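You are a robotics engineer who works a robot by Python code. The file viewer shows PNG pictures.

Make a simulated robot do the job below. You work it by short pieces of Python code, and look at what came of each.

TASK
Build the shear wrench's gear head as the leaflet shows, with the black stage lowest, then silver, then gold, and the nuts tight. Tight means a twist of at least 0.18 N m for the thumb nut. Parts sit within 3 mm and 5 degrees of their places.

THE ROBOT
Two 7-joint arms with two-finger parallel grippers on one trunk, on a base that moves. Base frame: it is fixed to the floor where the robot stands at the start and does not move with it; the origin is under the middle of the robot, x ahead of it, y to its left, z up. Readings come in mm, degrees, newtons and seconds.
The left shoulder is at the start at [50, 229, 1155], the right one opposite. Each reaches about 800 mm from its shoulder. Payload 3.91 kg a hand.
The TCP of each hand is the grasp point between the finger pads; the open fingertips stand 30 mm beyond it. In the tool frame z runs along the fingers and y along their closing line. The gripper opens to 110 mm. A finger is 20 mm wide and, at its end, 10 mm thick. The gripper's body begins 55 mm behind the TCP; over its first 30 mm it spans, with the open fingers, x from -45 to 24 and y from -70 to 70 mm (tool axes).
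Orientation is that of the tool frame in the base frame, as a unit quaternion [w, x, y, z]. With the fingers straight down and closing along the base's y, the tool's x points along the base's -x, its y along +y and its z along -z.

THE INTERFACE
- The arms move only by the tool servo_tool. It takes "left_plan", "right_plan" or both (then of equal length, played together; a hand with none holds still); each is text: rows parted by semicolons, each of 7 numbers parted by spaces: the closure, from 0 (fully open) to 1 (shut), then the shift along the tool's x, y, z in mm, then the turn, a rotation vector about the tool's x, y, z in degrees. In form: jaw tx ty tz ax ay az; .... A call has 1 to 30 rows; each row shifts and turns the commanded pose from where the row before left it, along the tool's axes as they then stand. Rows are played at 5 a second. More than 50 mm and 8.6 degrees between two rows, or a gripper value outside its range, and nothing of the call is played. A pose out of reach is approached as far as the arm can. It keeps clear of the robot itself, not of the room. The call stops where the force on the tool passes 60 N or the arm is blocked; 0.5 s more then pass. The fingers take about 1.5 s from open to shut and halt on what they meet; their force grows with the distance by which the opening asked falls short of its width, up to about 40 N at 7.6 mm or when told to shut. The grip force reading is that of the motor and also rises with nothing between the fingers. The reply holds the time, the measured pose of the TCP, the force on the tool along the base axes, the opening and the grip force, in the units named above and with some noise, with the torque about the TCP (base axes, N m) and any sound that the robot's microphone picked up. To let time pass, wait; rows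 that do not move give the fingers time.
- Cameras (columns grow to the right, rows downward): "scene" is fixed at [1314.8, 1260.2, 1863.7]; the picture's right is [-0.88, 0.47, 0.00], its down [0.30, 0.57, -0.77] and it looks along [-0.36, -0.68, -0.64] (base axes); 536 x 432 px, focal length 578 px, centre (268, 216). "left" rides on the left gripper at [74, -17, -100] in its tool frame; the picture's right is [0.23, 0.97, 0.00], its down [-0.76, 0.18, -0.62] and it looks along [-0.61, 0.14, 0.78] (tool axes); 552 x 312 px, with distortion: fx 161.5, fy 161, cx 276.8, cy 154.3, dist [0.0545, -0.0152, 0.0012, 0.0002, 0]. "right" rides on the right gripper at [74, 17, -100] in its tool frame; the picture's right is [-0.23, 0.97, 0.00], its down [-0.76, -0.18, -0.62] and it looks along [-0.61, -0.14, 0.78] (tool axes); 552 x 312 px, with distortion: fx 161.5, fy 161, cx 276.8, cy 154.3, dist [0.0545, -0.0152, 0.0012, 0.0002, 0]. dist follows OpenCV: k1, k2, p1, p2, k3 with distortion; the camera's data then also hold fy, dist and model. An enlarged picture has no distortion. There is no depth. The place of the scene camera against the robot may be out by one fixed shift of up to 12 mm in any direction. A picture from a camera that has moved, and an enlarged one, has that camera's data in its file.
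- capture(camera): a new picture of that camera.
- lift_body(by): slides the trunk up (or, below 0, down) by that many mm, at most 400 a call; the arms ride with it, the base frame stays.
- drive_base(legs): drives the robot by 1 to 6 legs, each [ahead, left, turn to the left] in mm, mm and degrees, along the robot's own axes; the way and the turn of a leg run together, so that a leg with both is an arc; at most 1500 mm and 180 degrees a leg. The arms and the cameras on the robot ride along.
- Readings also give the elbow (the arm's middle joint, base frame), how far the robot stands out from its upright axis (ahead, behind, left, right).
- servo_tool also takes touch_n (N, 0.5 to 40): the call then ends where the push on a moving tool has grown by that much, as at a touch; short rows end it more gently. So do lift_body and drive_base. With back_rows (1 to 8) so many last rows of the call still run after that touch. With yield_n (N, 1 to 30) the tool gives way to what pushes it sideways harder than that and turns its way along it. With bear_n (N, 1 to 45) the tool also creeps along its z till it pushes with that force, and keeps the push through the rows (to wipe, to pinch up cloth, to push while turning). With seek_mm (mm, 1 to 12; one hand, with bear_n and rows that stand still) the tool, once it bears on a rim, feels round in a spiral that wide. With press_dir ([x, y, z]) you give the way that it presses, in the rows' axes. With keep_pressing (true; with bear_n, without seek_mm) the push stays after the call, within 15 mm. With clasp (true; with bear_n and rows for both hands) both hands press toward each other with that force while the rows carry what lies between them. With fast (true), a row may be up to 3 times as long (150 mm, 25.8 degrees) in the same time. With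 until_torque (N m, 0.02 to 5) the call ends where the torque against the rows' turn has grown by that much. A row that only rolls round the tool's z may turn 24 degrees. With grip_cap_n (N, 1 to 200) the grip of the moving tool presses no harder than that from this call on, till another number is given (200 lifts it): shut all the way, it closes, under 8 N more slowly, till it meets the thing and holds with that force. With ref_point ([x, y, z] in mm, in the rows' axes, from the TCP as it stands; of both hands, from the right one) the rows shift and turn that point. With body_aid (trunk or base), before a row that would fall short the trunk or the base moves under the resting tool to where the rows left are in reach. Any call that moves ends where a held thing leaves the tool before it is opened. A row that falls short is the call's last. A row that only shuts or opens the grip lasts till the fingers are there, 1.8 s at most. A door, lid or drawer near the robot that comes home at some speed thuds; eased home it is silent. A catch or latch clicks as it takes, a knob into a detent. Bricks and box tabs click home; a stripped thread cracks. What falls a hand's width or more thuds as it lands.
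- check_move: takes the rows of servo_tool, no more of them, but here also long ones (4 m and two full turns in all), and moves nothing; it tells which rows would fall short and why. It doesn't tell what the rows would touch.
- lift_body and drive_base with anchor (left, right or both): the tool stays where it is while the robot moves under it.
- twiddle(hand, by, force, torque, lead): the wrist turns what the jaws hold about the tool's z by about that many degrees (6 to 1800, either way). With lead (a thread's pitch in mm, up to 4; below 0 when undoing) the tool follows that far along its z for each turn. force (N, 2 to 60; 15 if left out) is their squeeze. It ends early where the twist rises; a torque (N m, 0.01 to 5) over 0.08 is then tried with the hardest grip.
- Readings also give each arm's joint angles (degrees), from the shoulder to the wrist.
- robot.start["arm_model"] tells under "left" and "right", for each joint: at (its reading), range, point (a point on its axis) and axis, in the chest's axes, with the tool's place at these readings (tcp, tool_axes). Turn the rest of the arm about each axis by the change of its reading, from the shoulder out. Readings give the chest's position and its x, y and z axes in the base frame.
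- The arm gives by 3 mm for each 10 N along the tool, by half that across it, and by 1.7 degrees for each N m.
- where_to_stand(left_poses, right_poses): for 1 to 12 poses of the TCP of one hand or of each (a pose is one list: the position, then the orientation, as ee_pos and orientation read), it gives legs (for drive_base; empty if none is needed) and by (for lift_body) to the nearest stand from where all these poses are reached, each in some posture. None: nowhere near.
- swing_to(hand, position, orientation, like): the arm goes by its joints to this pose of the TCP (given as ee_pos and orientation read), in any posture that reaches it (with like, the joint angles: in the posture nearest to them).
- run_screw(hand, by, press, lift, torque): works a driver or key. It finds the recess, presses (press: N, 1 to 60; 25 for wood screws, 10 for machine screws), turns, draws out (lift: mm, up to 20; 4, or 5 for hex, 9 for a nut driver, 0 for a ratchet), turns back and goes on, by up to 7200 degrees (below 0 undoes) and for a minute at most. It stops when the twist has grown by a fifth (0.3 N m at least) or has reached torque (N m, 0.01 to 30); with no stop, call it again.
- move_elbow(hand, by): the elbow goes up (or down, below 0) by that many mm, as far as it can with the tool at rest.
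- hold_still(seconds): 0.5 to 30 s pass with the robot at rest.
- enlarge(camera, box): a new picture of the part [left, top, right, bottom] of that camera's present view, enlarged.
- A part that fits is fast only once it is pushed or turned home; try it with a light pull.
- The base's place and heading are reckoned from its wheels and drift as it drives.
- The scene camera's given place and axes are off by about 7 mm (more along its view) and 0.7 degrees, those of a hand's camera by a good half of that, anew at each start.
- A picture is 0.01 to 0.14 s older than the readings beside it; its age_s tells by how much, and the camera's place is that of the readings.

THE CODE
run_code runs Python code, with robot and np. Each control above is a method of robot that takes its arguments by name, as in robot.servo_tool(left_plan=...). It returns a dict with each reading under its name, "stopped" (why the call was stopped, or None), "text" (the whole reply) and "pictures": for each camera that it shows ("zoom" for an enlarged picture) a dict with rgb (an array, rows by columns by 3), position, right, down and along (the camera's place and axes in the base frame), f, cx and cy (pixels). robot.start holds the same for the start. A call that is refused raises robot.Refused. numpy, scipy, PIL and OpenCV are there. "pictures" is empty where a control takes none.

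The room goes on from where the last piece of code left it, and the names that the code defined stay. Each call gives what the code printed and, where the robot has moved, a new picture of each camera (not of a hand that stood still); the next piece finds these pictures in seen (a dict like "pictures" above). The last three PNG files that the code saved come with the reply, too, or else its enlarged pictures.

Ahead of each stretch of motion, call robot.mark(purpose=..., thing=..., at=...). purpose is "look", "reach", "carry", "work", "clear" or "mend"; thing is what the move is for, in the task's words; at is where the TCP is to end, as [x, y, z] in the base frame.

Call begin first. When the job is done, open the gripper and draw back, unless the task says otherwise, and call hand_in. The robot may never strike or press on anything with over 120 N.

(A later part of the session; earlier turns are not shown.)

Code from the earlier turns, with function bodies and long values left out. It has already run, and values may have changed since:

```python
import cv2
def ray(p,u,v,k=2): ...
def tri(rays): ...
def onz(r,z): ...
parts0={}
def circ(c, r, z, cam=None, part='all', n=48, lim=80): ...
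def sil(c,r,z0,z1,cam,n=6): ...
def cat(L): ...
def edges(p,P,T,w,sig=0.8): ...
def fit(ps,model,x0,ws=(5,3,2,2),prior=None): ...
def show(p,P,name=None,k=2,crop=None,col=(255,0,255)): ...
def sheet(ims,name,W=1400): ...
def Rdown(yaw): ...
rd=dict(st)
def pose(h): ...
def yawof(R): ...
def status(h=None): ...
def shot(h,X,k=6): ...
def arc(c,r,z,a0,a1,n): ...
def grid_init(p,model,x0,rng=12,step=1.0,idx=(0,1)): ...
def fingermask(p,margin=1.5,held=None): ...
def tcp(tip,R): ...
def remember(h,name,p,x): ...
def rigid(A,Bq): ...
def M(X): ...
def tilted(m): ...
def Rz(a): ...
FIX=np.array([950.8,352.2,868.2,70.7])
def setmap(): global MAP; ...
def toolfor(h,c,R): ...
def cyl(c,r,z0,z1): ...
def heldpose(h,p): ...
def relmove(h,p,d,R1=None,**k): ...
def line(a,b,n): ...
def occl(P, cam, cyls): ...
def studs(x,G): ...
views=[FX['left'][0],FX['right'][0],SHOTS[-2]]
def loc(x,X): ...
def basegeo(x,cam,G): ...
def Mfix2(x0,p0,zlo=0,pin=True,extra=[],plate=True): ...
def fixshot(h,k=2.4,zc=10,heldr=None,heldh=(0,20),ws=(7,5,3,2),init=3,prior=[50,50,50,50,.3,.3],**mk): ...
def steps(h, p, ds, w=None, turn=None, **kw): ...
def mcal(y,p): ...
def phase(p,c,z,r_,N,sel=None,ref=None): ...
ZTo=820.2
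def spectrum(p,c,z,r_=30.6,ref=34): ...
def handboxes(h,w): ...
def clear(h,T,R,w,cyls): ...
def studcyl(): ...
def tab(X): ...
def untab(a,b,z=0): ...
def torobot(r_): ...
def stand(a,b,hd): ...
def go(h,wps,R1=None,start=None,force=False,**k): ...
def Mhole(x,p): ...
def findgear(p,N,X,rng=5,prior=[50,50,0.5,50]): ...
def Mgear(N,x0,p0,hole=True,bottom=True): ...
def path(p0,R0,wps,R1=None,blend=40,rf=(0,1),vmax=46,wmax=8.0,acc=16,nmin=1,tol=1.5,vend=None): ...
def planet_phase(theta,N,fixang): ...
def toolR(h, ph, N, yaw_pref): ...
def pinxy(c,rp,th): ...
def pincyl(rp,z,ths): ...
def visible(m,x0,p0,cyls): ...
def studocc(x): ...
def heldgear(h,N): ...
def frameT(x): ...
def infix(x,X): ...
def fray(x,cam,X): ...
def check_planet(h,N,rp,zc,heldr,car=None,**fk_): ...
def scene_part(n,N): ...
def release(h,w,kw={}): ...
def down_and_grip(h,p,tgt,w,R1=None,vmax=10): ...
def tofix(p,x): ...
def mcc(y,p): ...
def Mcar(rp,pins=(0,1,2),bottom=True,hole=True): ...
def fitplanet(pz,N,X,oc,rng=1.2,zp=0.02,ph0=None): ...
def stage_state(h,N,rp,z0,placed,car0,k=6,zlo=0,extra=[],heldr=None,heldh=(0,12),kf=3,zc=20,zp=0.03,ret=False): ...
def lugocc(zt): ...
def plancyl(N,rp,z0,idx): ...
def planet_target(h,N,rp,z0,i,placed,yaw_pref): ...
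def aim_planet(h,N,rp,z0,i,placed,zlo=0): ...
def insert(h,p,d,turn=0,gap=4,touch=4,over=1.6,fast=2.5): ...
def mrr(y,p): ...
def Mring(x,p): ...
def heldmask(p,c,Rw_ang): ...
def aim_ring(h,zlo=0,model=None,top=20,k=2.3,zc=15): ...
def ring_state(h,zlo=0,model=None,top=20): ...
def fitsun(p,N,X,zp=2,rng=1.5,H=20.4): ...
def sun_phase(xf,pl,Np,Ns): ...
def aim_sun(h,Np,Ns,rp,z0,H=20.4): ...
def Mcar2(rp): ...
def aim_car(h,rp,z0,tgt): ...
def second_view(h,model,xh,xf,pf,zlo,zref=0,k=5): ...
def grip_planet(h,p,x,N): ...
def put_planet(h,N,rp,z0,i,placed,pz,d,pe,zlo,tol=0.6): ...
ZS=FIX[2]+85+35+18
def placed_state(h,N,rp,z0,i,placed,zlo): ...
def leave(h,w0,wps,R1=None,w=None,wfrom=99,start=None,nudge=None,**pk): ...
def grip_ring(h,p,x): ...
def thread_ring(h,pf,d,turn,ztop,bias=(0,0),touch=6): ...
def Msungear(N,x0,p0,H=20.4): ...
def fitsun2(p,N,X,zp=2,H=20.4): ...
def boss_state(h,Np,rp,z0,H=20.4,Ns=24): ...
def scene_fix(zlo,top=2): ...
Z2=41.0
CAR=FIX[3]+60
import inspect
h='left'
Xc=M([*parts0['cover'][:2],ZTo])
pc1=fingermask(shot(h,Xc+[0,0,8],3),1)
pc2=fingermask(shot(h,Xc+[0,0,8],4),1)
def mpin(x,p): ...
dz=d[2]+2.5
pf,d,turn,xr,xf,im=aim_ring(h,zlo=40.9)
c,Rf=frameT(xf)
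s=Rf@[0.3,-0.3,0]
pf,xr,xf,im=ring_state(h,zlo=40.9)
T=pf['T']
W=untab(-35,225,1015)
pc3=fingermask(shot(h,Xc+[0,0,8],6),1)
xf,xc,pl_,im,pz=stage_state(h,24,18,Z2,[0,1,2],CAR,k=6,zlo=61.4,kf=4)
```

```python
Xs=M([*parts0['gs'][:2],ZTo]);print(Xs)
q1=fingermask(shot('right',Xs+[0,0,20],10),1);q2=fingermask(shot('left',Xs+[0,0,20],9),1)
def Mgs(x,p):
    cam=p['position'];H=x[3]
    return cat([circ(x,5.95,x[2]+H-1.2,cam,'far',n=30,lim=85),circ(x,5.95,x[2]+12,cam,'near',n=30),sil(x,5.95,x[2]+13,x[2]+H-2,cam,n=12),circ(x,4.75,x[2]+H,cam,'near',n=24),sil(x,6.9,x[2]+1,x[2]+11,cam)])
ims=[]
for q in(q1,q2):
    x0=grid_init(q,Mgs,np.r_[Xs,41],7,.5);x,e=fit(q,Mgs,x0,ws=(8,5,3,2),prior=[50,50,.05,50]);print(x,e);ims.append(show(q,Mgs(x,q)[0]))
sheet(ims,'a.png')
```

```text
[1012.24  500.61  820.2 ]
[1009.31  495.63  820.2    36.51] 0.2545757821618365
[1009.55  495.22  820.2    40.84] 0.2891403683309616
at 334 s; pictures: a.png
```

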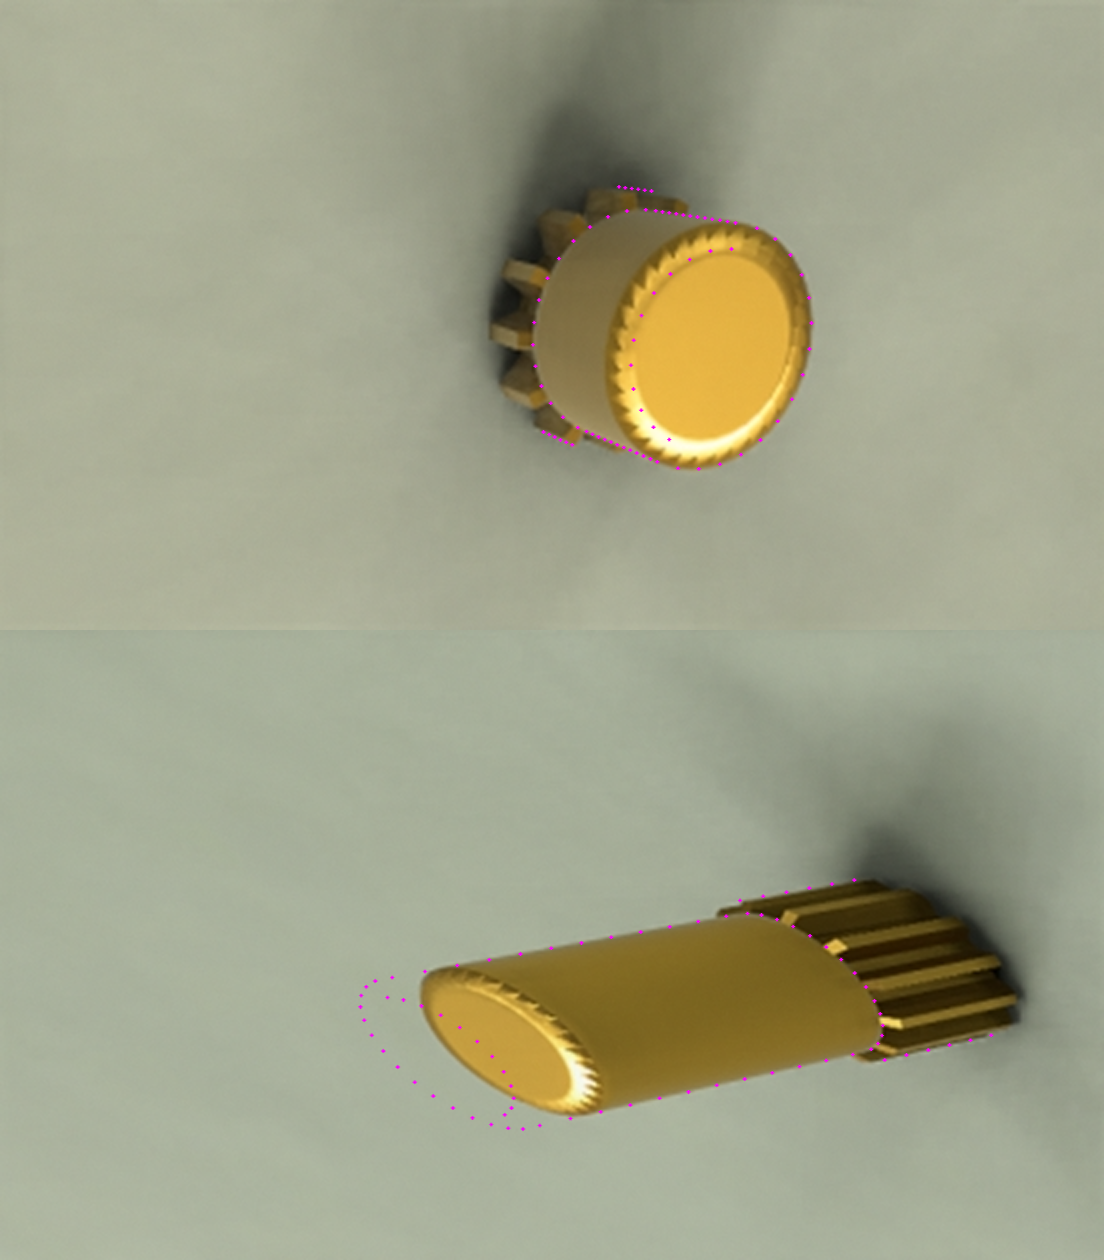

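```python
def Mgs(x,p):
    cam=p['position'];H=x[3]
    return cat([circ(x,5.95,x[2]+H-1.5,cam,'far',n=30,lim=85),circ(x,5.95,x[2]+12,cam,'near',n=30),sil(x,5.95,x[2]+13,x[2]+H-2,cam,n=12),circ(x,4.45,x[2]+H,n=30),sil(x,6.9,x[2]+1,x[2]+11,cam)])
ims=[]
for q in(q1,q2):
    x,e=fit(q,Mgs,[1009.4,495.4,ZTo,36.3],ws=(5,3,2),prior=[50,50,.05,50]);print(x,e);ims.append(show(q,Mgs(x,q)[0],k=1))
xgs=np.array([1009.4,495.4,ZTo])
# cover
def Mcov_g(g):
    t,R_,rl,rh,rb,hb,rc=g
    def m(x,p):
        cx,cy,z,ang=x[:4];c=(cx,cy);cam=p['position'];L=[]
        for i in range(3):
            a=ang+120*i;q=(cx+44*np.cos(np.radians(a)),cy+44*np.sin(np.radians(a)))
            L+=[arc(c,R_,z+t,a+16,a+104,20),arc(q,rl,z+t,a-110,a+110,24),circ(q,rh,z+t,n=24)]
        L+=[circ(c,rb,z+hb,n=48),circ(c,rc,z+hb,n=36),circ(c,rb+.4,z+t,cam,'near',n=36)]
        return cat(L)
    return m
g0=np.array([6,38,8.7,4.3,13,18,6.6])
for q in(pc1,pc2,pc3):
    best=None
    for a in range(0,120,10):
        m=Mcov_g(g0);x0=grid_init(q,m,np.r_[Xc,a],6,1.5);x,e=fit(q,m,x0,ws=(6,4,3),prior=[50,50,.01,50]);ok=edges(q,*m(x,q),1)[2].mean()
        if best is None or ok-e>best[0]: best=(ok-e,x,e)
    print(best);ims.append(show(q,m(best[1],q)[0]));q['x']=best[1]
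sheet(ims,'a.png')
```

```text
[1009.3   495.64  820.2    36.58] 0.27725313757663167
[1009.56  495.21  820.2    36.86] 0.259626955406399
(np.float64(-0.06128722346897142), array([909.7 , -11.63, 820.2 ,  97.25]), 0.3913525829460956)
(np.float64(-0.10173585326876616), array([910.62, -11.37, 820.2 ,   9.09]), 0.4612129774517727)
(np.float64(0.013214318609594766), array([909.36, -11.17, 820.2 ,  18.26]), 0.2939752238740654)
at 334 s; pictures: none, as the robot has not moved
```

View a.png

```text
The path a.png is not an absolute path, it should start with `/`. Maybe you meant /a.png?
```

```python
sheet(ims,'b.png')
```

```text
at 334 s; pictures: none, as the robot has not moved
```

```python
print([i.shape for i in ims]);sheet([cv2.resize(i,(690,394)) for i in ims[2:]],'a.png')
```

```text
[(315, 552, 3), (315, 552, 3), (630, 1104, 3), (630, 1104, 3), (630, 1104, 3)]
at 334 s; pictures: a.png
```

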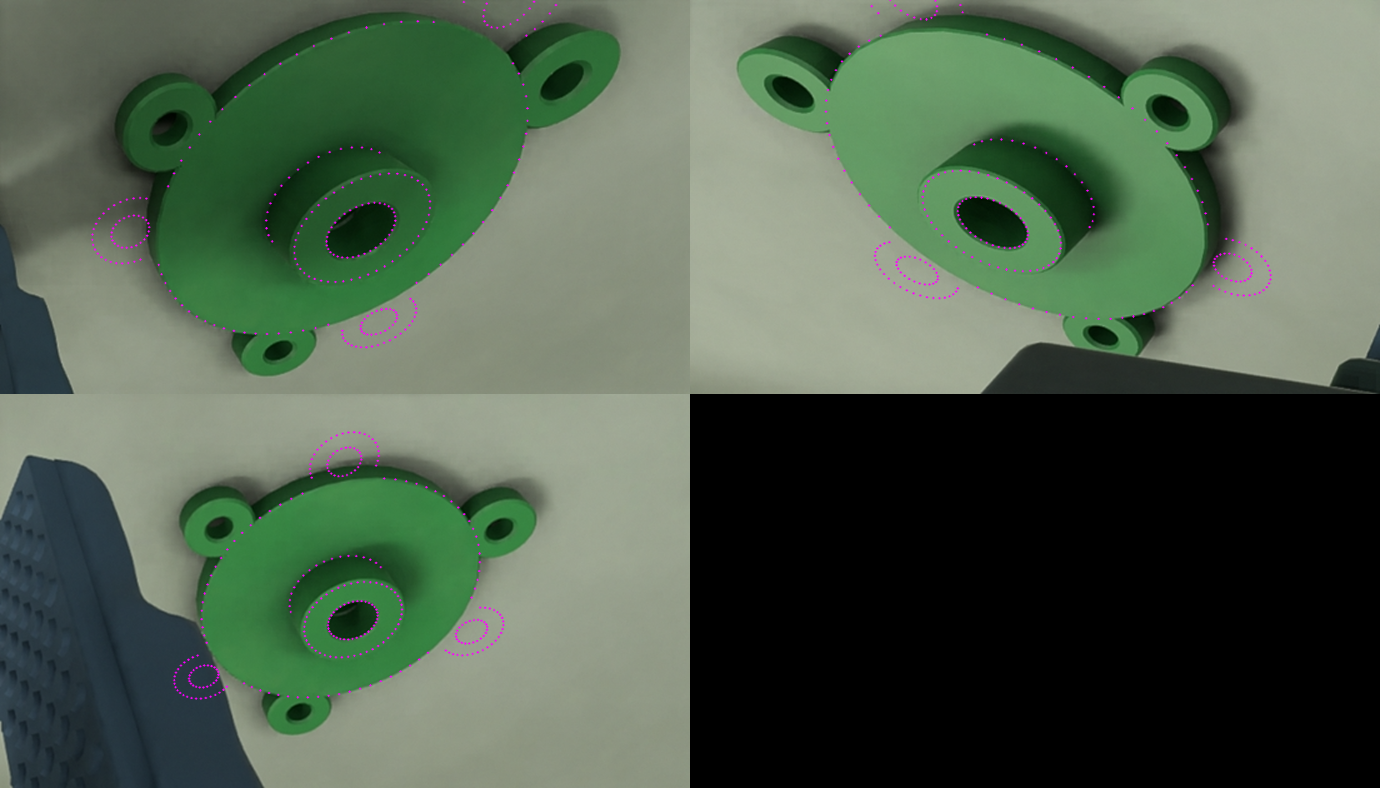

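```python
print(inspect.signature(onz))
Ls=[onz(pc3,u/1.25,(v-394)/1.25,ZTo+6) for u,v in((218,527),(499,529),(298,712))]
cc=np.mean(Ls,0);angs=[np.degrees(np.arctan2(*(l-cc)[1::-1]))%120 for l in Ls];print(cc,angs,[np.linalg.norm(l-cc) for l in Ls])
views=[pc1,pc2,pc3]
for i,q in enumerate(views): q['i']=i
def mj(x,p): 
    i=p['i'];return Mcov_g(x[:7])(np.r_[x[8+3*i:11+3*i],x[7]],p)
x0=np.r_[6,37.9,8.7,4.3,13.6,18,6.7,np.mean(angs),np.concatenate([q['x'][:3] for q in views])]
xj,e=fit(views,mj,x0,ws=(6,4,3,2,1.5));print(xj,e)
sheet([cv2.resize(show(q,mj(xj,q)[0]),(690,394),interpolation=cv2.INTER_AREA) for q in views],'a.png')
```

```text
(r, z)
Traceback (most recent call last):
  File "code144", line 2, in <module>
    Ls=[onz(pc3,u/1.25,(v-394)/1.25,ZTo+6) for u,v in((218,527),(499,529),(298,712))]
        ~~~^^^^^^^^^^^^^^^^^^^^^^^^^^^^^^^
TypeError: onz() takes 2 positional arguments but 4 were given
at 334 s; pictures: none, as the robot has not moved
```

```python
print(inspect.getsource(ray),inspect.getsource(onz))
Ls=[onz(ray(pc3,u/1.25,(v-394)/1.25),ZTo+6) for u,v in((218,527),(499,529),(298,712))]
cc=np.mean(Ls,0);angs=[np.degrees(np.arctan2(*(l-cc)[1::-1]))%120 for l in Ls];print(cc,angs,[np.linalg.norm(l-cc) for l in Ls])
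views=[pc1,pc2,pc3]
for i,q in enumerate(views): q['i']=i
def mj(x,p): 
    i=p['i'];return Mcov_g(x[:7])(np.r_[x[8+3*i:11+3*i],x[7]],p)
x0=np.r_[6,37.9,8.7,4.3,13.6,18,6.7,np.mean(angs),np.concatenate([q['x'][:3] for q in views])]
xj,e=fit(views,mj,x0,ws=(6,4,3,2,1.5));print(xj,e)
sheet([cv2.resize(show(q,mj(xj,q)[0]),(690,394),interpolation=cv2.INTER_AREA) for q in views],'a.png')
```

```text
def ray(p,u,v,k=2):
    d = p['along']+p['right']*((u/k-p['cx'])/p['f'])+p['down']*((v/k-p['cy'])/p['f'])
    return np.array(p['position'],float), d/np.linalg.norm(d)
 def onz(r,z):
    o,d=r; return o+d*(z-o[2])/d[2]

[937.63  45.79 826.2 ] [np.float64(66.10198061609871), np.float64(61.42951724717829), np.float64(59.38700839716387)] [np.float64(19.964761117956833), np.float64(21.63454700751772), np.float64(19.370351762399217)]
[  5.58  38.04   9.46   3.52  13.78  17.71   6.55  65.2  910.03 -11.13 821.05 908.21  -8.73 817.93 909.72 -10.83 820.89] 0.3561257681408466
at 334 s; pictures: a.png
```

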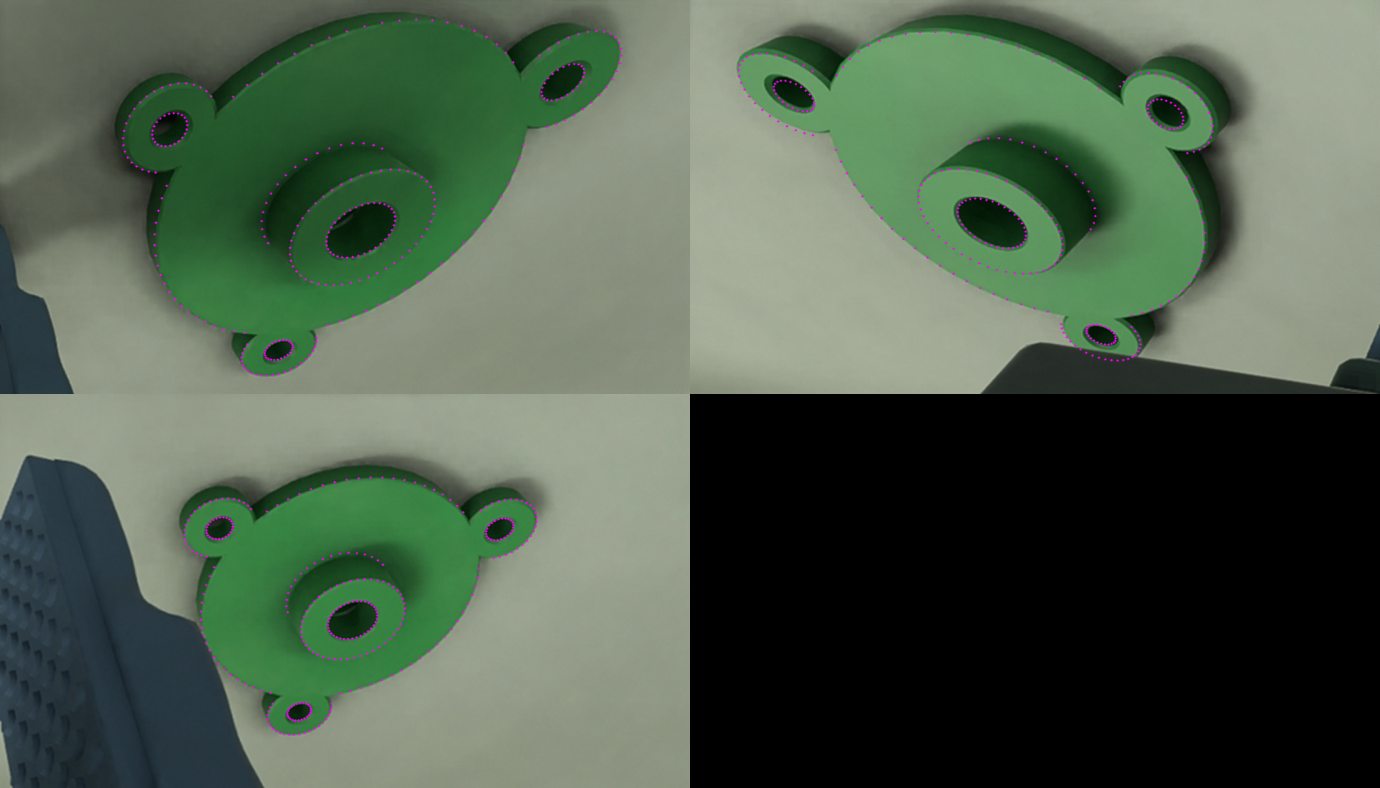

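```python
h='right';HS=36.6
Rg=Rdown(160);tg=tcp(xgs+[0,0,19],Rg);print(tg)
robot.mark(purpose='reach',thing='gold sun',at=[float(v) for v in tg])
r=go(h,[tg+[0,0,75],tg+[0,0,28]],Rg,w=30,blend=35);status(h)
p=fingermask(shot(h,xgs+[0,0,22],5.5),0.5)
x,e=fit(p,Mgs,grid_init(p,Mgs,np.r_[xgs,HS],5,.33),ws=(4,3,2),prior=[50,50,.05,.02]);print(x,e,p['R'].T@(x[:3]-p['T']))
sheet([show(p,Mgs(x,p)[0])],'a.png')
```

```text
[1009.4  495.4  869.2]
right [1009.7  495.1  896.3] yaw 160.08 tilt [ 0.21 -0.15] F [0.0, -0.4, -0.1] M [0.04, 0.0, -0.03] w 29.9 0.1 q [  87   45 -100  124  -99   81  -70]
t 335.7 base [1384.2, 413.7, -169.7] chest [1383.8, 415.1, 1152.9] stopped None
[1010.26  495.23  820.2    36.6 ] 0.3199402726741174 [-0.06 -0.04 76.6 ]
at 336 s; pictures: scene, right, a.png
```

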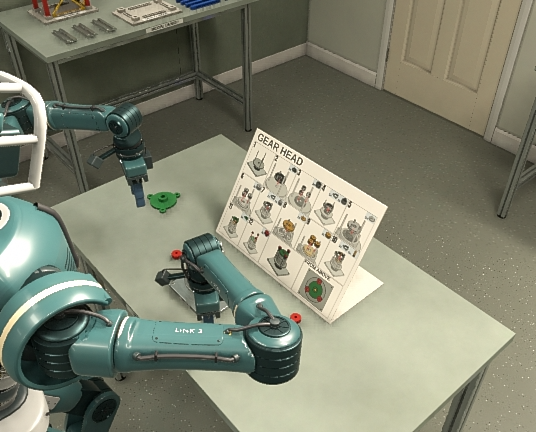

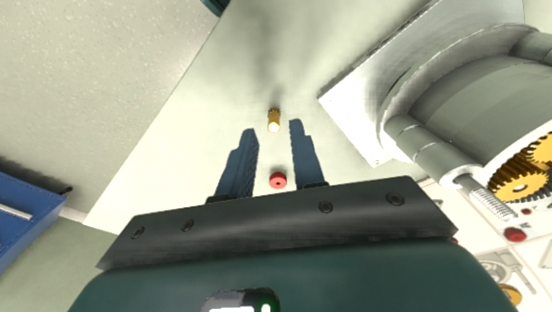

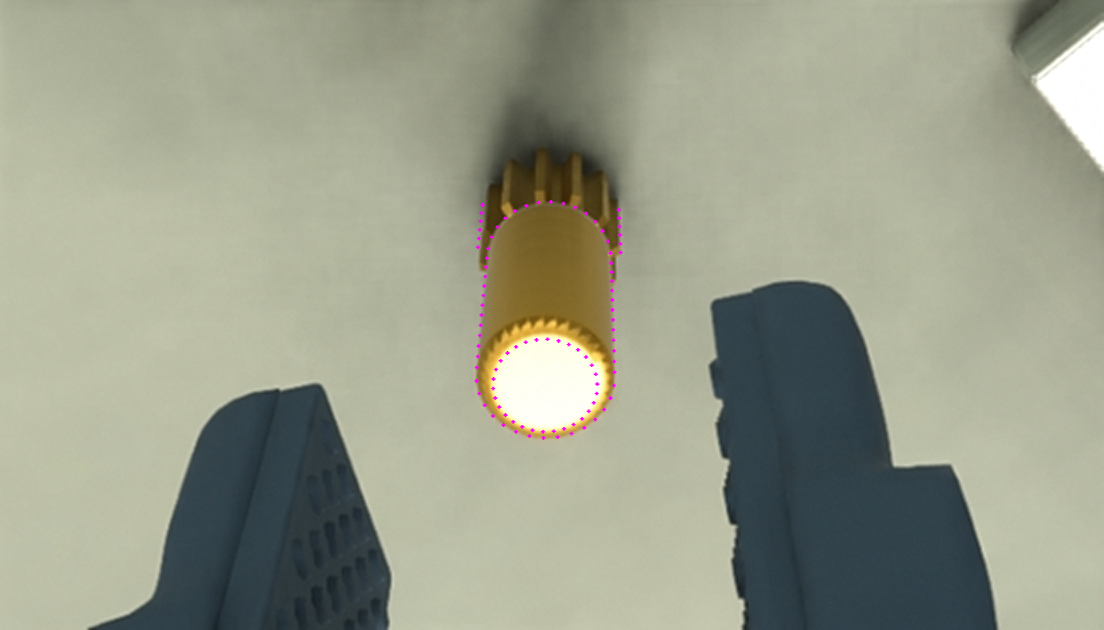

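```python
r=down_and_grip(h,p,tcp(x[:3]+[0,0,19],p['R']),4);status(h)
p=fingermask(shot(h,x[:3]+[0,0,22],5.5),0.3)
def Mgs2(x,p): return Mgs(np.r_[x[:3],HS],p)
mt=tilted(Mgs2);x1,e=fit(p,mt,[*x[:3],0,0,0],ws=(4,3,2,1.5),prior=[50,50,.3,.01,2,2]);print(x1,e,p['R'].T@(x1[:3]-p['T']))
xs_,e2,ms=fitsun2(p,12,x1[:3],zp=.05,H=HS);print(xs_,e2)
sheet([show(p,mt(x1,p)[0]),show(p,ms(xs_,p)[0],k=1)],'a.png')
```

```text
right [1010.2  495.9  868.6] yaw 160.08 tilt [ 0.21 -0.15] F [0.1, -0.7, 0.1] M [0.01, 0.02, 0.03] w 10.6 36.4 q [  85   44 -103  123 -102   78  -70]
t 337.9 base [1384.2, 413.7, -169.7] chest [1384.3, 414.9, 1152.4] stopped None
[1009.66  495.85  820.26   -0.      0.49    1.39] 0.28904298423617836 [-0.27  0.14 48.94]
[1010.24  495.95  820.26   20.  ] 0.22522877982985098
at 338 s; pictures: scene, right, a.png
```

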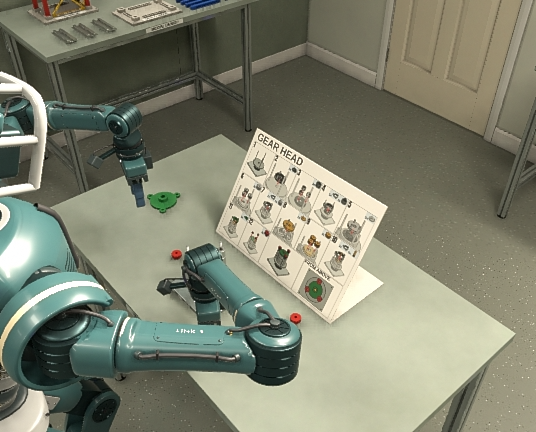

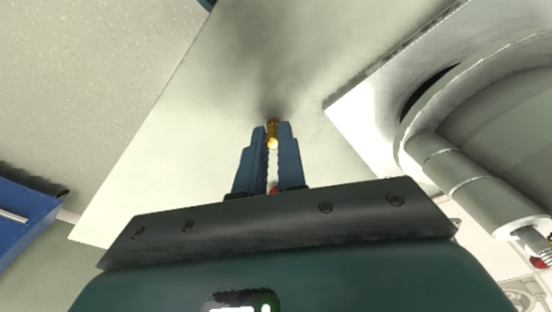

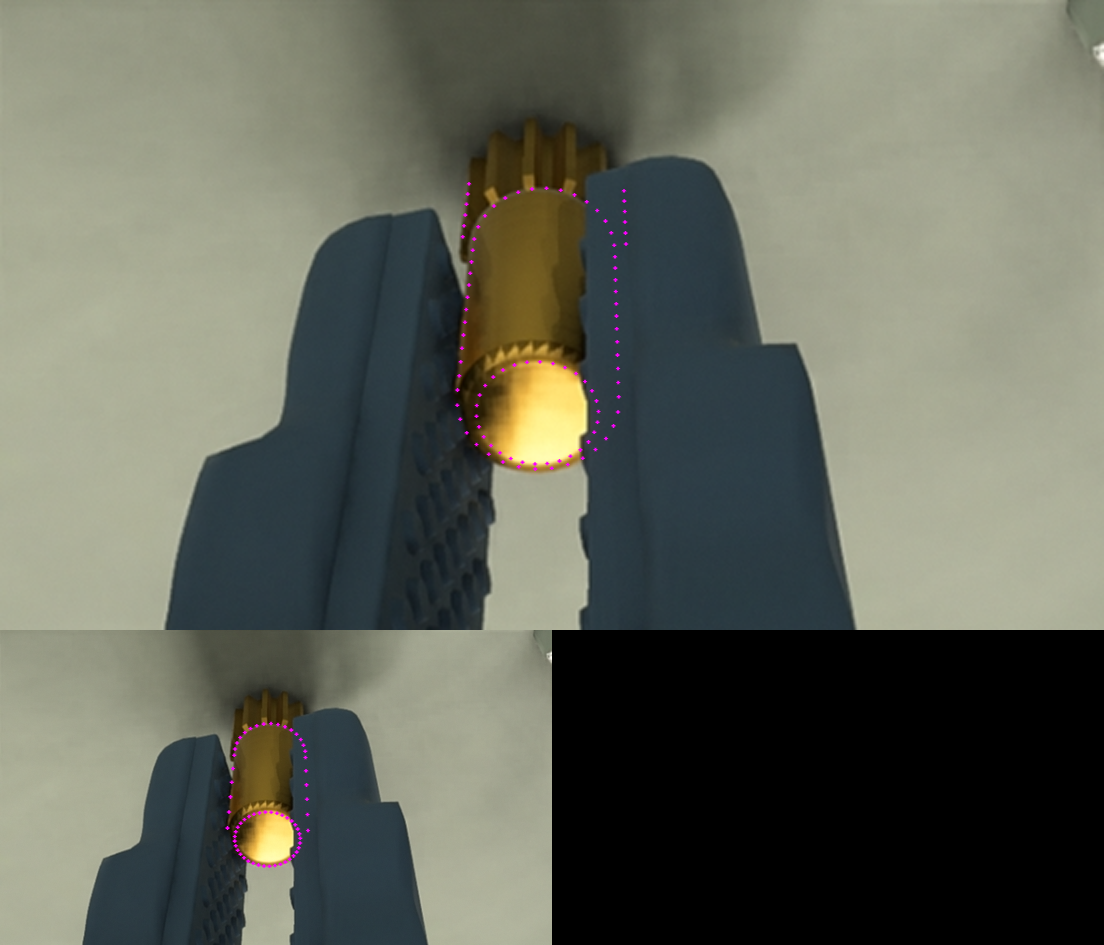

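```python
xb=np.array([1010.1,495.9,820.26])
ph=[np.degrees(np.arctan2(*(onz(ray(p,u,v),xb[2]+12)-xb)[1::-1]))%30 for u,v in((490,193),(529,180),(570,185))];print(ph)
remember(h,'gs',p,np.r_[xb,np.mean(ph)])
cen=np.mean([pl_[i][:2] for i in range(3)],0);want=[]
for i in range(3):
    th=np.degrees(np.arctan2(*(pl_[i][:2]-cen)[::-1]));dl=(pl_[i][3]-th-180)%15;want.append((th-2*dl+15)%30)
z_=np.mean(np.exp(1j*np.radians(np.array(want)*12)));phs=np.degrees(np.angle(z_))/12;print(want,phs,abs(z_),'centre in fix',infix(xf,np.r_[cen,xf[2]+61]))
Rp=toolR(h,phs,12,158);print(yawof(Rp))
fin=toolfor(h,FIX[:3]+[0,0,49],Rp);hov=fin+[0,0,12.1+5.5];zt=FIX[2]+85+14+49
robot.mark(purpose='carry',thing='gold sun',at=[float(v) for v in fin])
T=p['T']
r=go(h,[np.r_[T[:2],zt+4],np.r_[fin[:2],zt+4],hov],Rp,start=(T,p['R']),blend=[45,22],rf=(.2,.8));status(h)
xf,xc,pl,im,pz=stage_state(h,24,18,Z2,[0,1,2],CAR,k=4,heldr=7,heldh=(0,HS),kf=2,zc=Z2*.7,zlo=61.4)
ps=fingermask(shot(h,pose(h)[0]-[0,0,27],5.5),0.3);c,a,_=heldpose(h,ps)
x1,e=fit(ps,Mgs2,c,ws=(3,2,1.5),prior=[50,50,.05]);print('sun',infix(xf,x1),e,ps['R'].T@(x1[:3]-ps['T']))
print('planets',[infix(xf,pl[i][:3]).round(2) for i in range(3)])
sheet([im],'a.png')
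```

```text
[np.float64(3.836275267327587), np.float64(4.986730012495997), np.float64(6.117395382257101)]
[np.float64(1.7644816777229266), np.float64(0.14626036787910834), np.float64(23.734568493525373)] -1.227031430811104 0.7540002280351751 centre in fix [-0.76  0.14 61.  ]
153.8517952774802
right [951.  364.3 984. ] yaw 153.87 tilt [-0.25 -0.06] F [0.9, -0.3, -0.6] M [0.01, -0.01, 0.0] w 10.5 35.7 q [ 96  20 -94  97 -85  88 -67]
t 340.8 base [1384.2, 413.7, -169.7] chest [1383.2, 414.4, 1153.9] stopped None
fix [949.45 364.68 869.36  70.39  -0.17   0.1 ] e 0.23
planet 0 r 17.93 angle 65.12 ring phase error -0.1 deg score nan
planet 1 r 17.77 angle 56.97 ring phase error -5.4 deg score 0.40
planet 2 r 17.17 angle 58.54 ring phase error -2.2 deg score 0.46
sun [-0.36 -2.24 66.04] 0.21507096918744473 [ 0.35 -0.04 48.95]
planets [array([ 7.38, 16.3 , 49.11]), array([-17.92,   0.97,  49.04]), array([  8.03, -15.05,  49.14])]
at 341 s; pictures: scene, right, a.png
```

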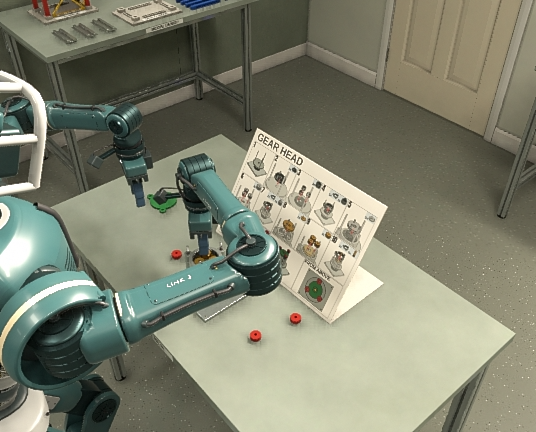

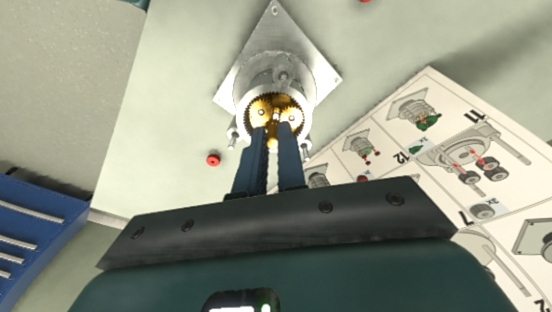

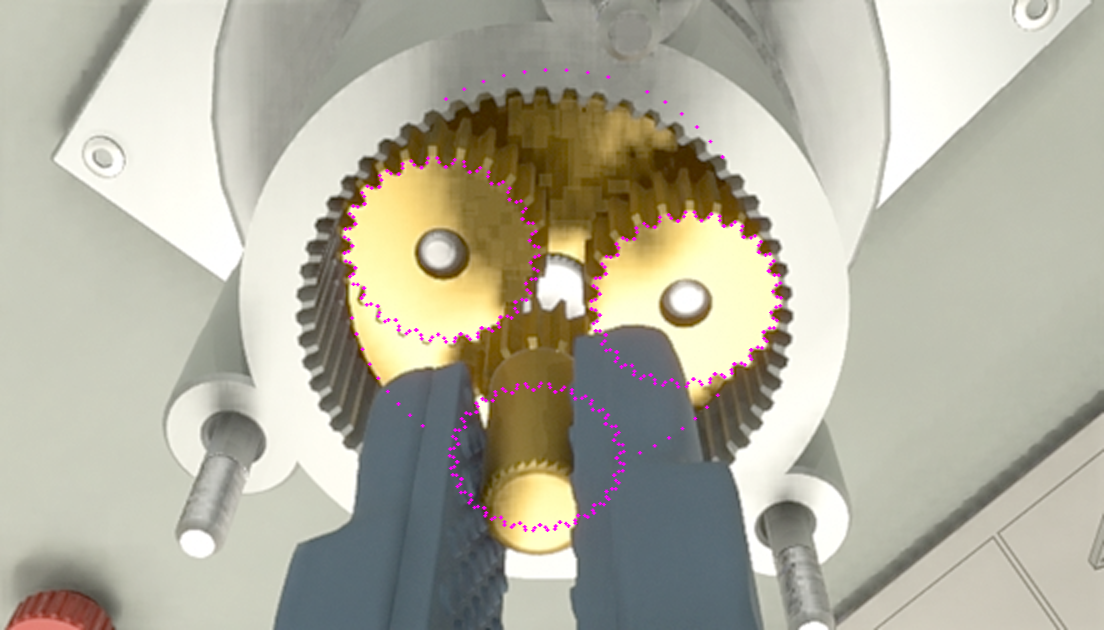

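```python
def sun_state():
    xf,xc,pl,im,pz=stage_state(h,24,18,Z2,[1,2,0],CAR,k=4,heldr=7,heldh=(0,HS),kf=2,zc=Z2*.7,zlo=61.4)
    ps=fingermask(shot(h,pose(h)[0]-[0,0,27],5.5),0.3);c,a,_=heldpose(h,ps)
    x1,e=fit(ps,Mgs2,c,ws=(3,2,1.5),prior=[50,50,.05]);s=infix(xf,x1);print('sun',s,e,ps['R'].T@(x1[:3]-ps['T']))
    P=[infix(xf,pl[i][:3]) for i in range(3)];cen=(P[1]+P[2])[:2]/2+[4.53,7.8];print('middle',cen)
    return pz,xf,s,cen,im
c,Rf=frameT(xf);d=Rf@[0,2.85,-3.0]
r=steps(h,pz,[[d[0]*.5,d[1]*.5,d[2]*.4],[d[0]*.5,d[1]*.5,d[2]*.4],[0,0,d[2]*.2]])
pz,xf,s,cen,im=sun_state()
ql=shot('left',FIX[:3]+[0,0,66],9);sheet([im,show(ql,None)],'a.png')
```

```text
fix [948.67 364.19 869.33  70.32  -0.09   0.13] e 0.23
planet 1 r 17.73 angle 56.92 ring phase error -5.4 deg score 0.36
planet 2 r 17.16 angle 58.78 ring phase error -1.8 deg score 0.57
planet 0 r 18.57 angle 55.98 ring phase error 1.3 deg score nan
sun [-0.59  1.09 62.71] 0.29606831932132127 [ 0.34 -0.05 48.95]
middle [-0.3   0.84]
at 342 s; pictures: scene, right, a.png
```

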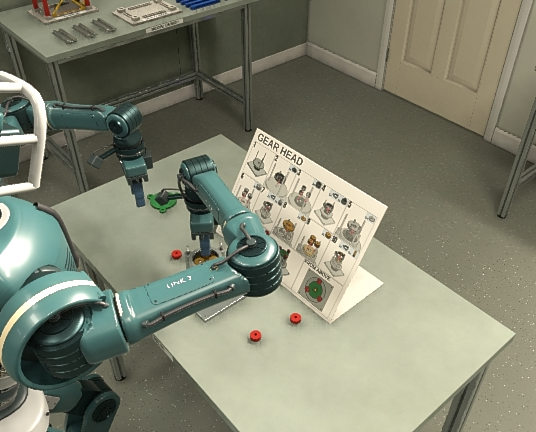

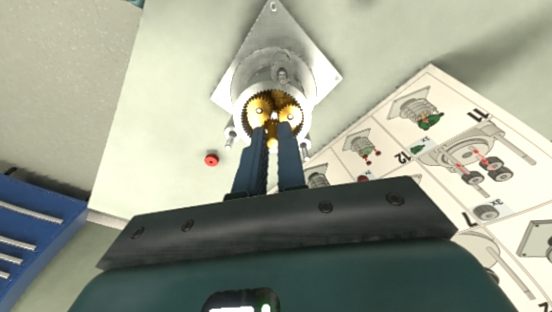

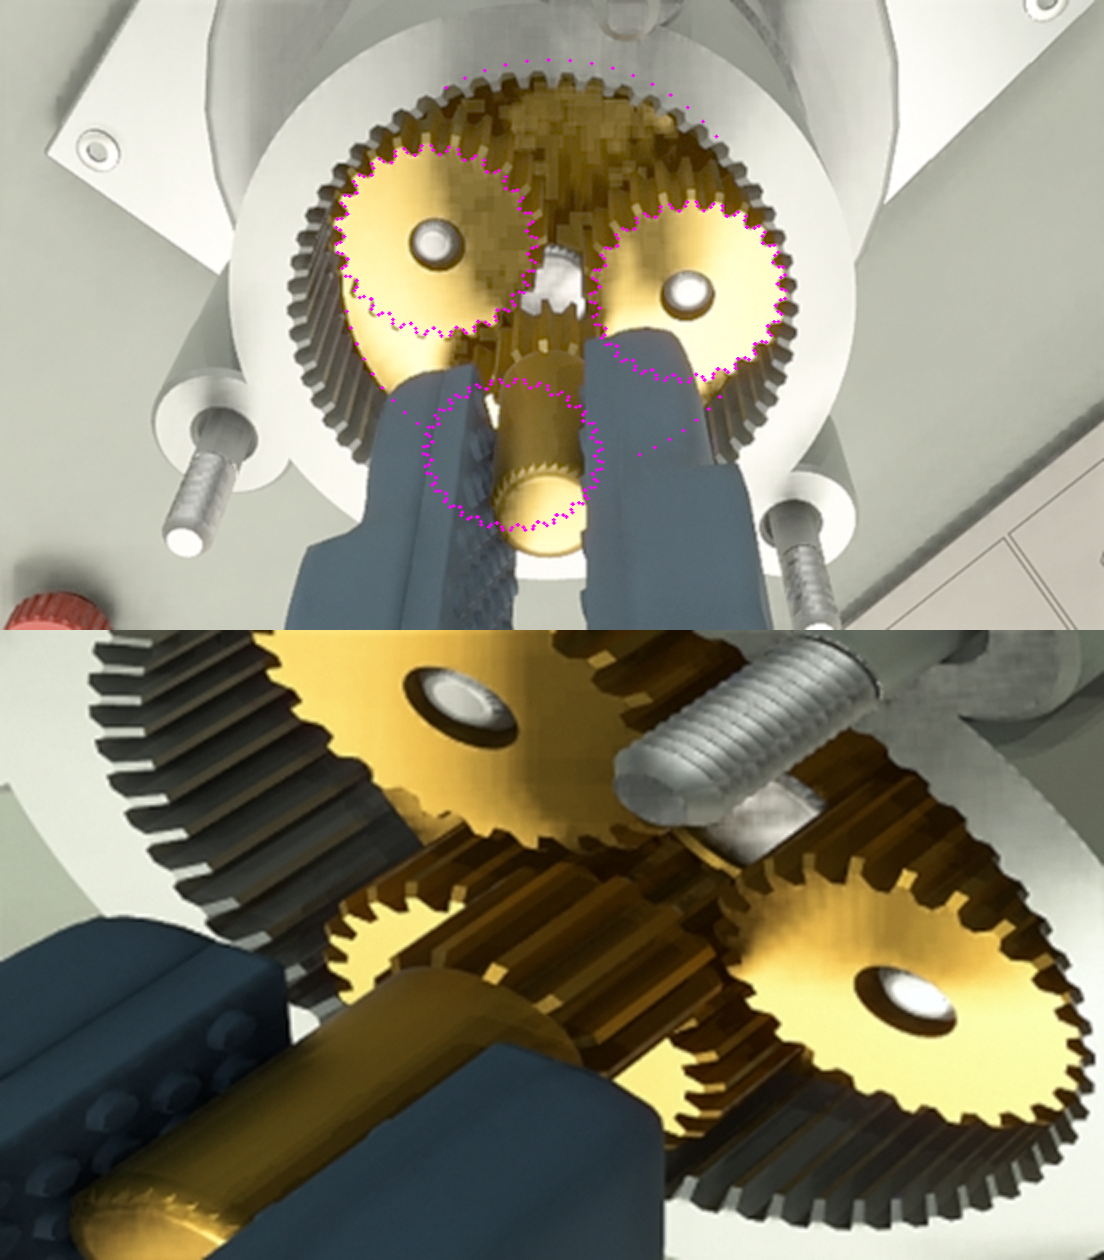

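```python
c,Rf=frameT(xf);d=Rf@[0.3,-0.4,49.1-s[2]]
r=insert(h,pz,d,0,gap=s[2]-61.1,touch=4.5);status(h)
pz,xf,s,cen,im=sun_state()
ql=shot('left',FIX[:3]+[0,0,66],9);sheet([im,show(ql,None)],'a.png')
```

```text
right [949.1 364.4 968.5] yaw 153.87 tilt [-0.36 -0.03] F [0.3, 0.3, 3.3] M [-0.03, 0.02, -0.02] w 10.5 36.0 q [ 94  20 -95  97 -86  86 -67]
t 344.0 base [1384.2, 413.7, -169.7] chest [1383.4, 414.4, 1153.9] stopped None
fix [949.1  365.15 870.22  70.28  -0.08   0.15] e 0.24
planet 1 r 18.00 angle 57.40 ring phase error -4.6 deg score 0.28
planet 2 r 17.25 angle 58.13 ring phase error -2.7 deg score 0.35
planet 0 r 19.98 angle 54.78 ring phase error 3.1 deg score -0.07
sun [-0.82  0.14 49.54] 0.4331015669085435 [ 0.45 -0.15 48.95]
middle [-0.5  0.7]
at 344 s; pictures: scene, right, a.png
```

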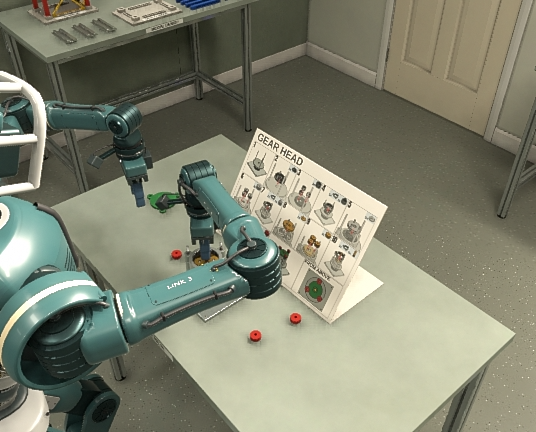

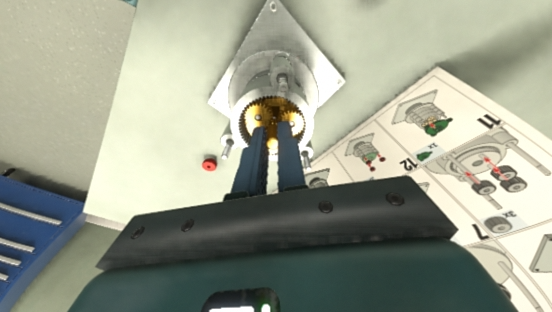

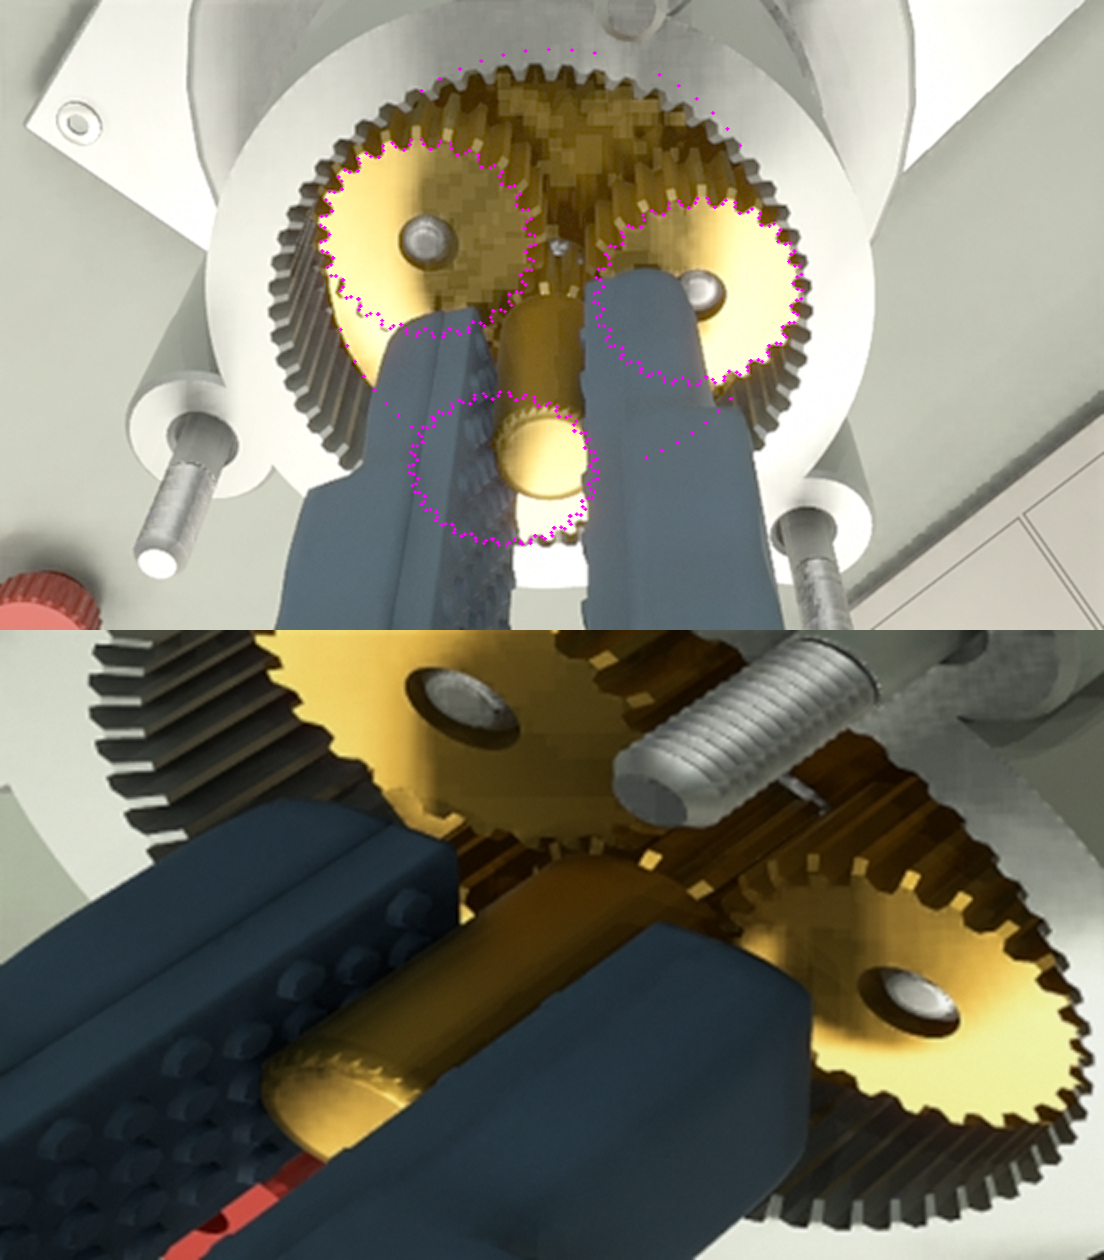

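```python
c,Rf=frameT(xf);T=pz['T'];W=untab(-75,-205,1005)
robot.mark(purpose='clear',thing='gold sun',at=[float(v) for v in W])
r=leave(h,24,[np.r_[T[:2],ZS+8],W],Rdown(160),w=42,start=(T,pz['R']),nudge=Rf@[0.55,0.15,0],rf=(.35,1),blend=18);status(h)
print({k:v for k,v in rd.items() if 'allow' in k})
for hh in('left','right'):
    am=robot.start['arm_model'][hh];print(hh,[j['range'] for j in am['joints']] if 'joints' in am else am.keys())
ims=[];rs=[]
for hh,k in(('left',7),('right',7)):
    pf_,xf_,e,mf=fixshot(hh,3.5,zc=25,pin=False,init=3,zlo=61.4,plate=False,extra=[(FIX[0],FIX[1],39,FIX[2],FIX[2]+62),(FIX[0],FIX[1],7,FIX[2],FIX[2]+87)]+lugocc(61.4))
    q=shot(hh,xf_[:3]+[0,0,72],k)
    def msh(x,p):
        cam=p['position'];return cat([circ(x,5.95,x[2]+HS-1.5,cam,'far',n=30,lim=85),sil(x,5.95,x[2]+15,x[2]+HS-2,cam,n=12),circ(x,4.45,x[2]+HS,n=30)])
    X=xf_[:3]+[0,0,49.2];mm=visible(msh,X,q,studocc(xf_));x,e=fit(q,mm,grid_init(q,mm,X,1.5,.25),ws=(4,3,2),prior=[50,50,.001]);print(hh,infix(xf_,x),e)
    rs.append(fray(xf_,q['position'],x+[0,0,HS]));ims.append(show(q,mm(x,q)[0]))
print('shaft top',tri(rs));sheet(ims,'a.png')
```

```text
right [ 989.1  578.9 1003.6] yaw 159.83 tilt [ 0.21 -0.15] F [0.0, -0.4, -0.3] M [-0.02, 0.0, 0.02] w 41.8 0.1 q [ 98  62 -91 126 -83  93 -85]
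t 347.5 base [1384.2, 413.7, -169.7] chest [1384.0, 413.8, 1153.8] stopped None
{"right joints allow a turn about the tool's z of": [260.0, -80.0], "left joints allow a turn about the tool's z of": [210.0, -120.0]}
left dict_keys(['at', 'range', 'point', 'axis', 'slides', 'tcp', 'tool_axes'])
right dict_keys(['at', 'range', 'point', 'axis', 'slides', 'tcp', 'tool_axes'])
left [-0.65 -0.04 49.2 ] 0.432902279028462
right [ 0.83  0.65 49.2 ] 0.16566715232021073
shaft top (array([-0.05,  0.8 , 85.15]), [0.0, 0.0])
at 347 s; pictures: scene, right, a.png
```

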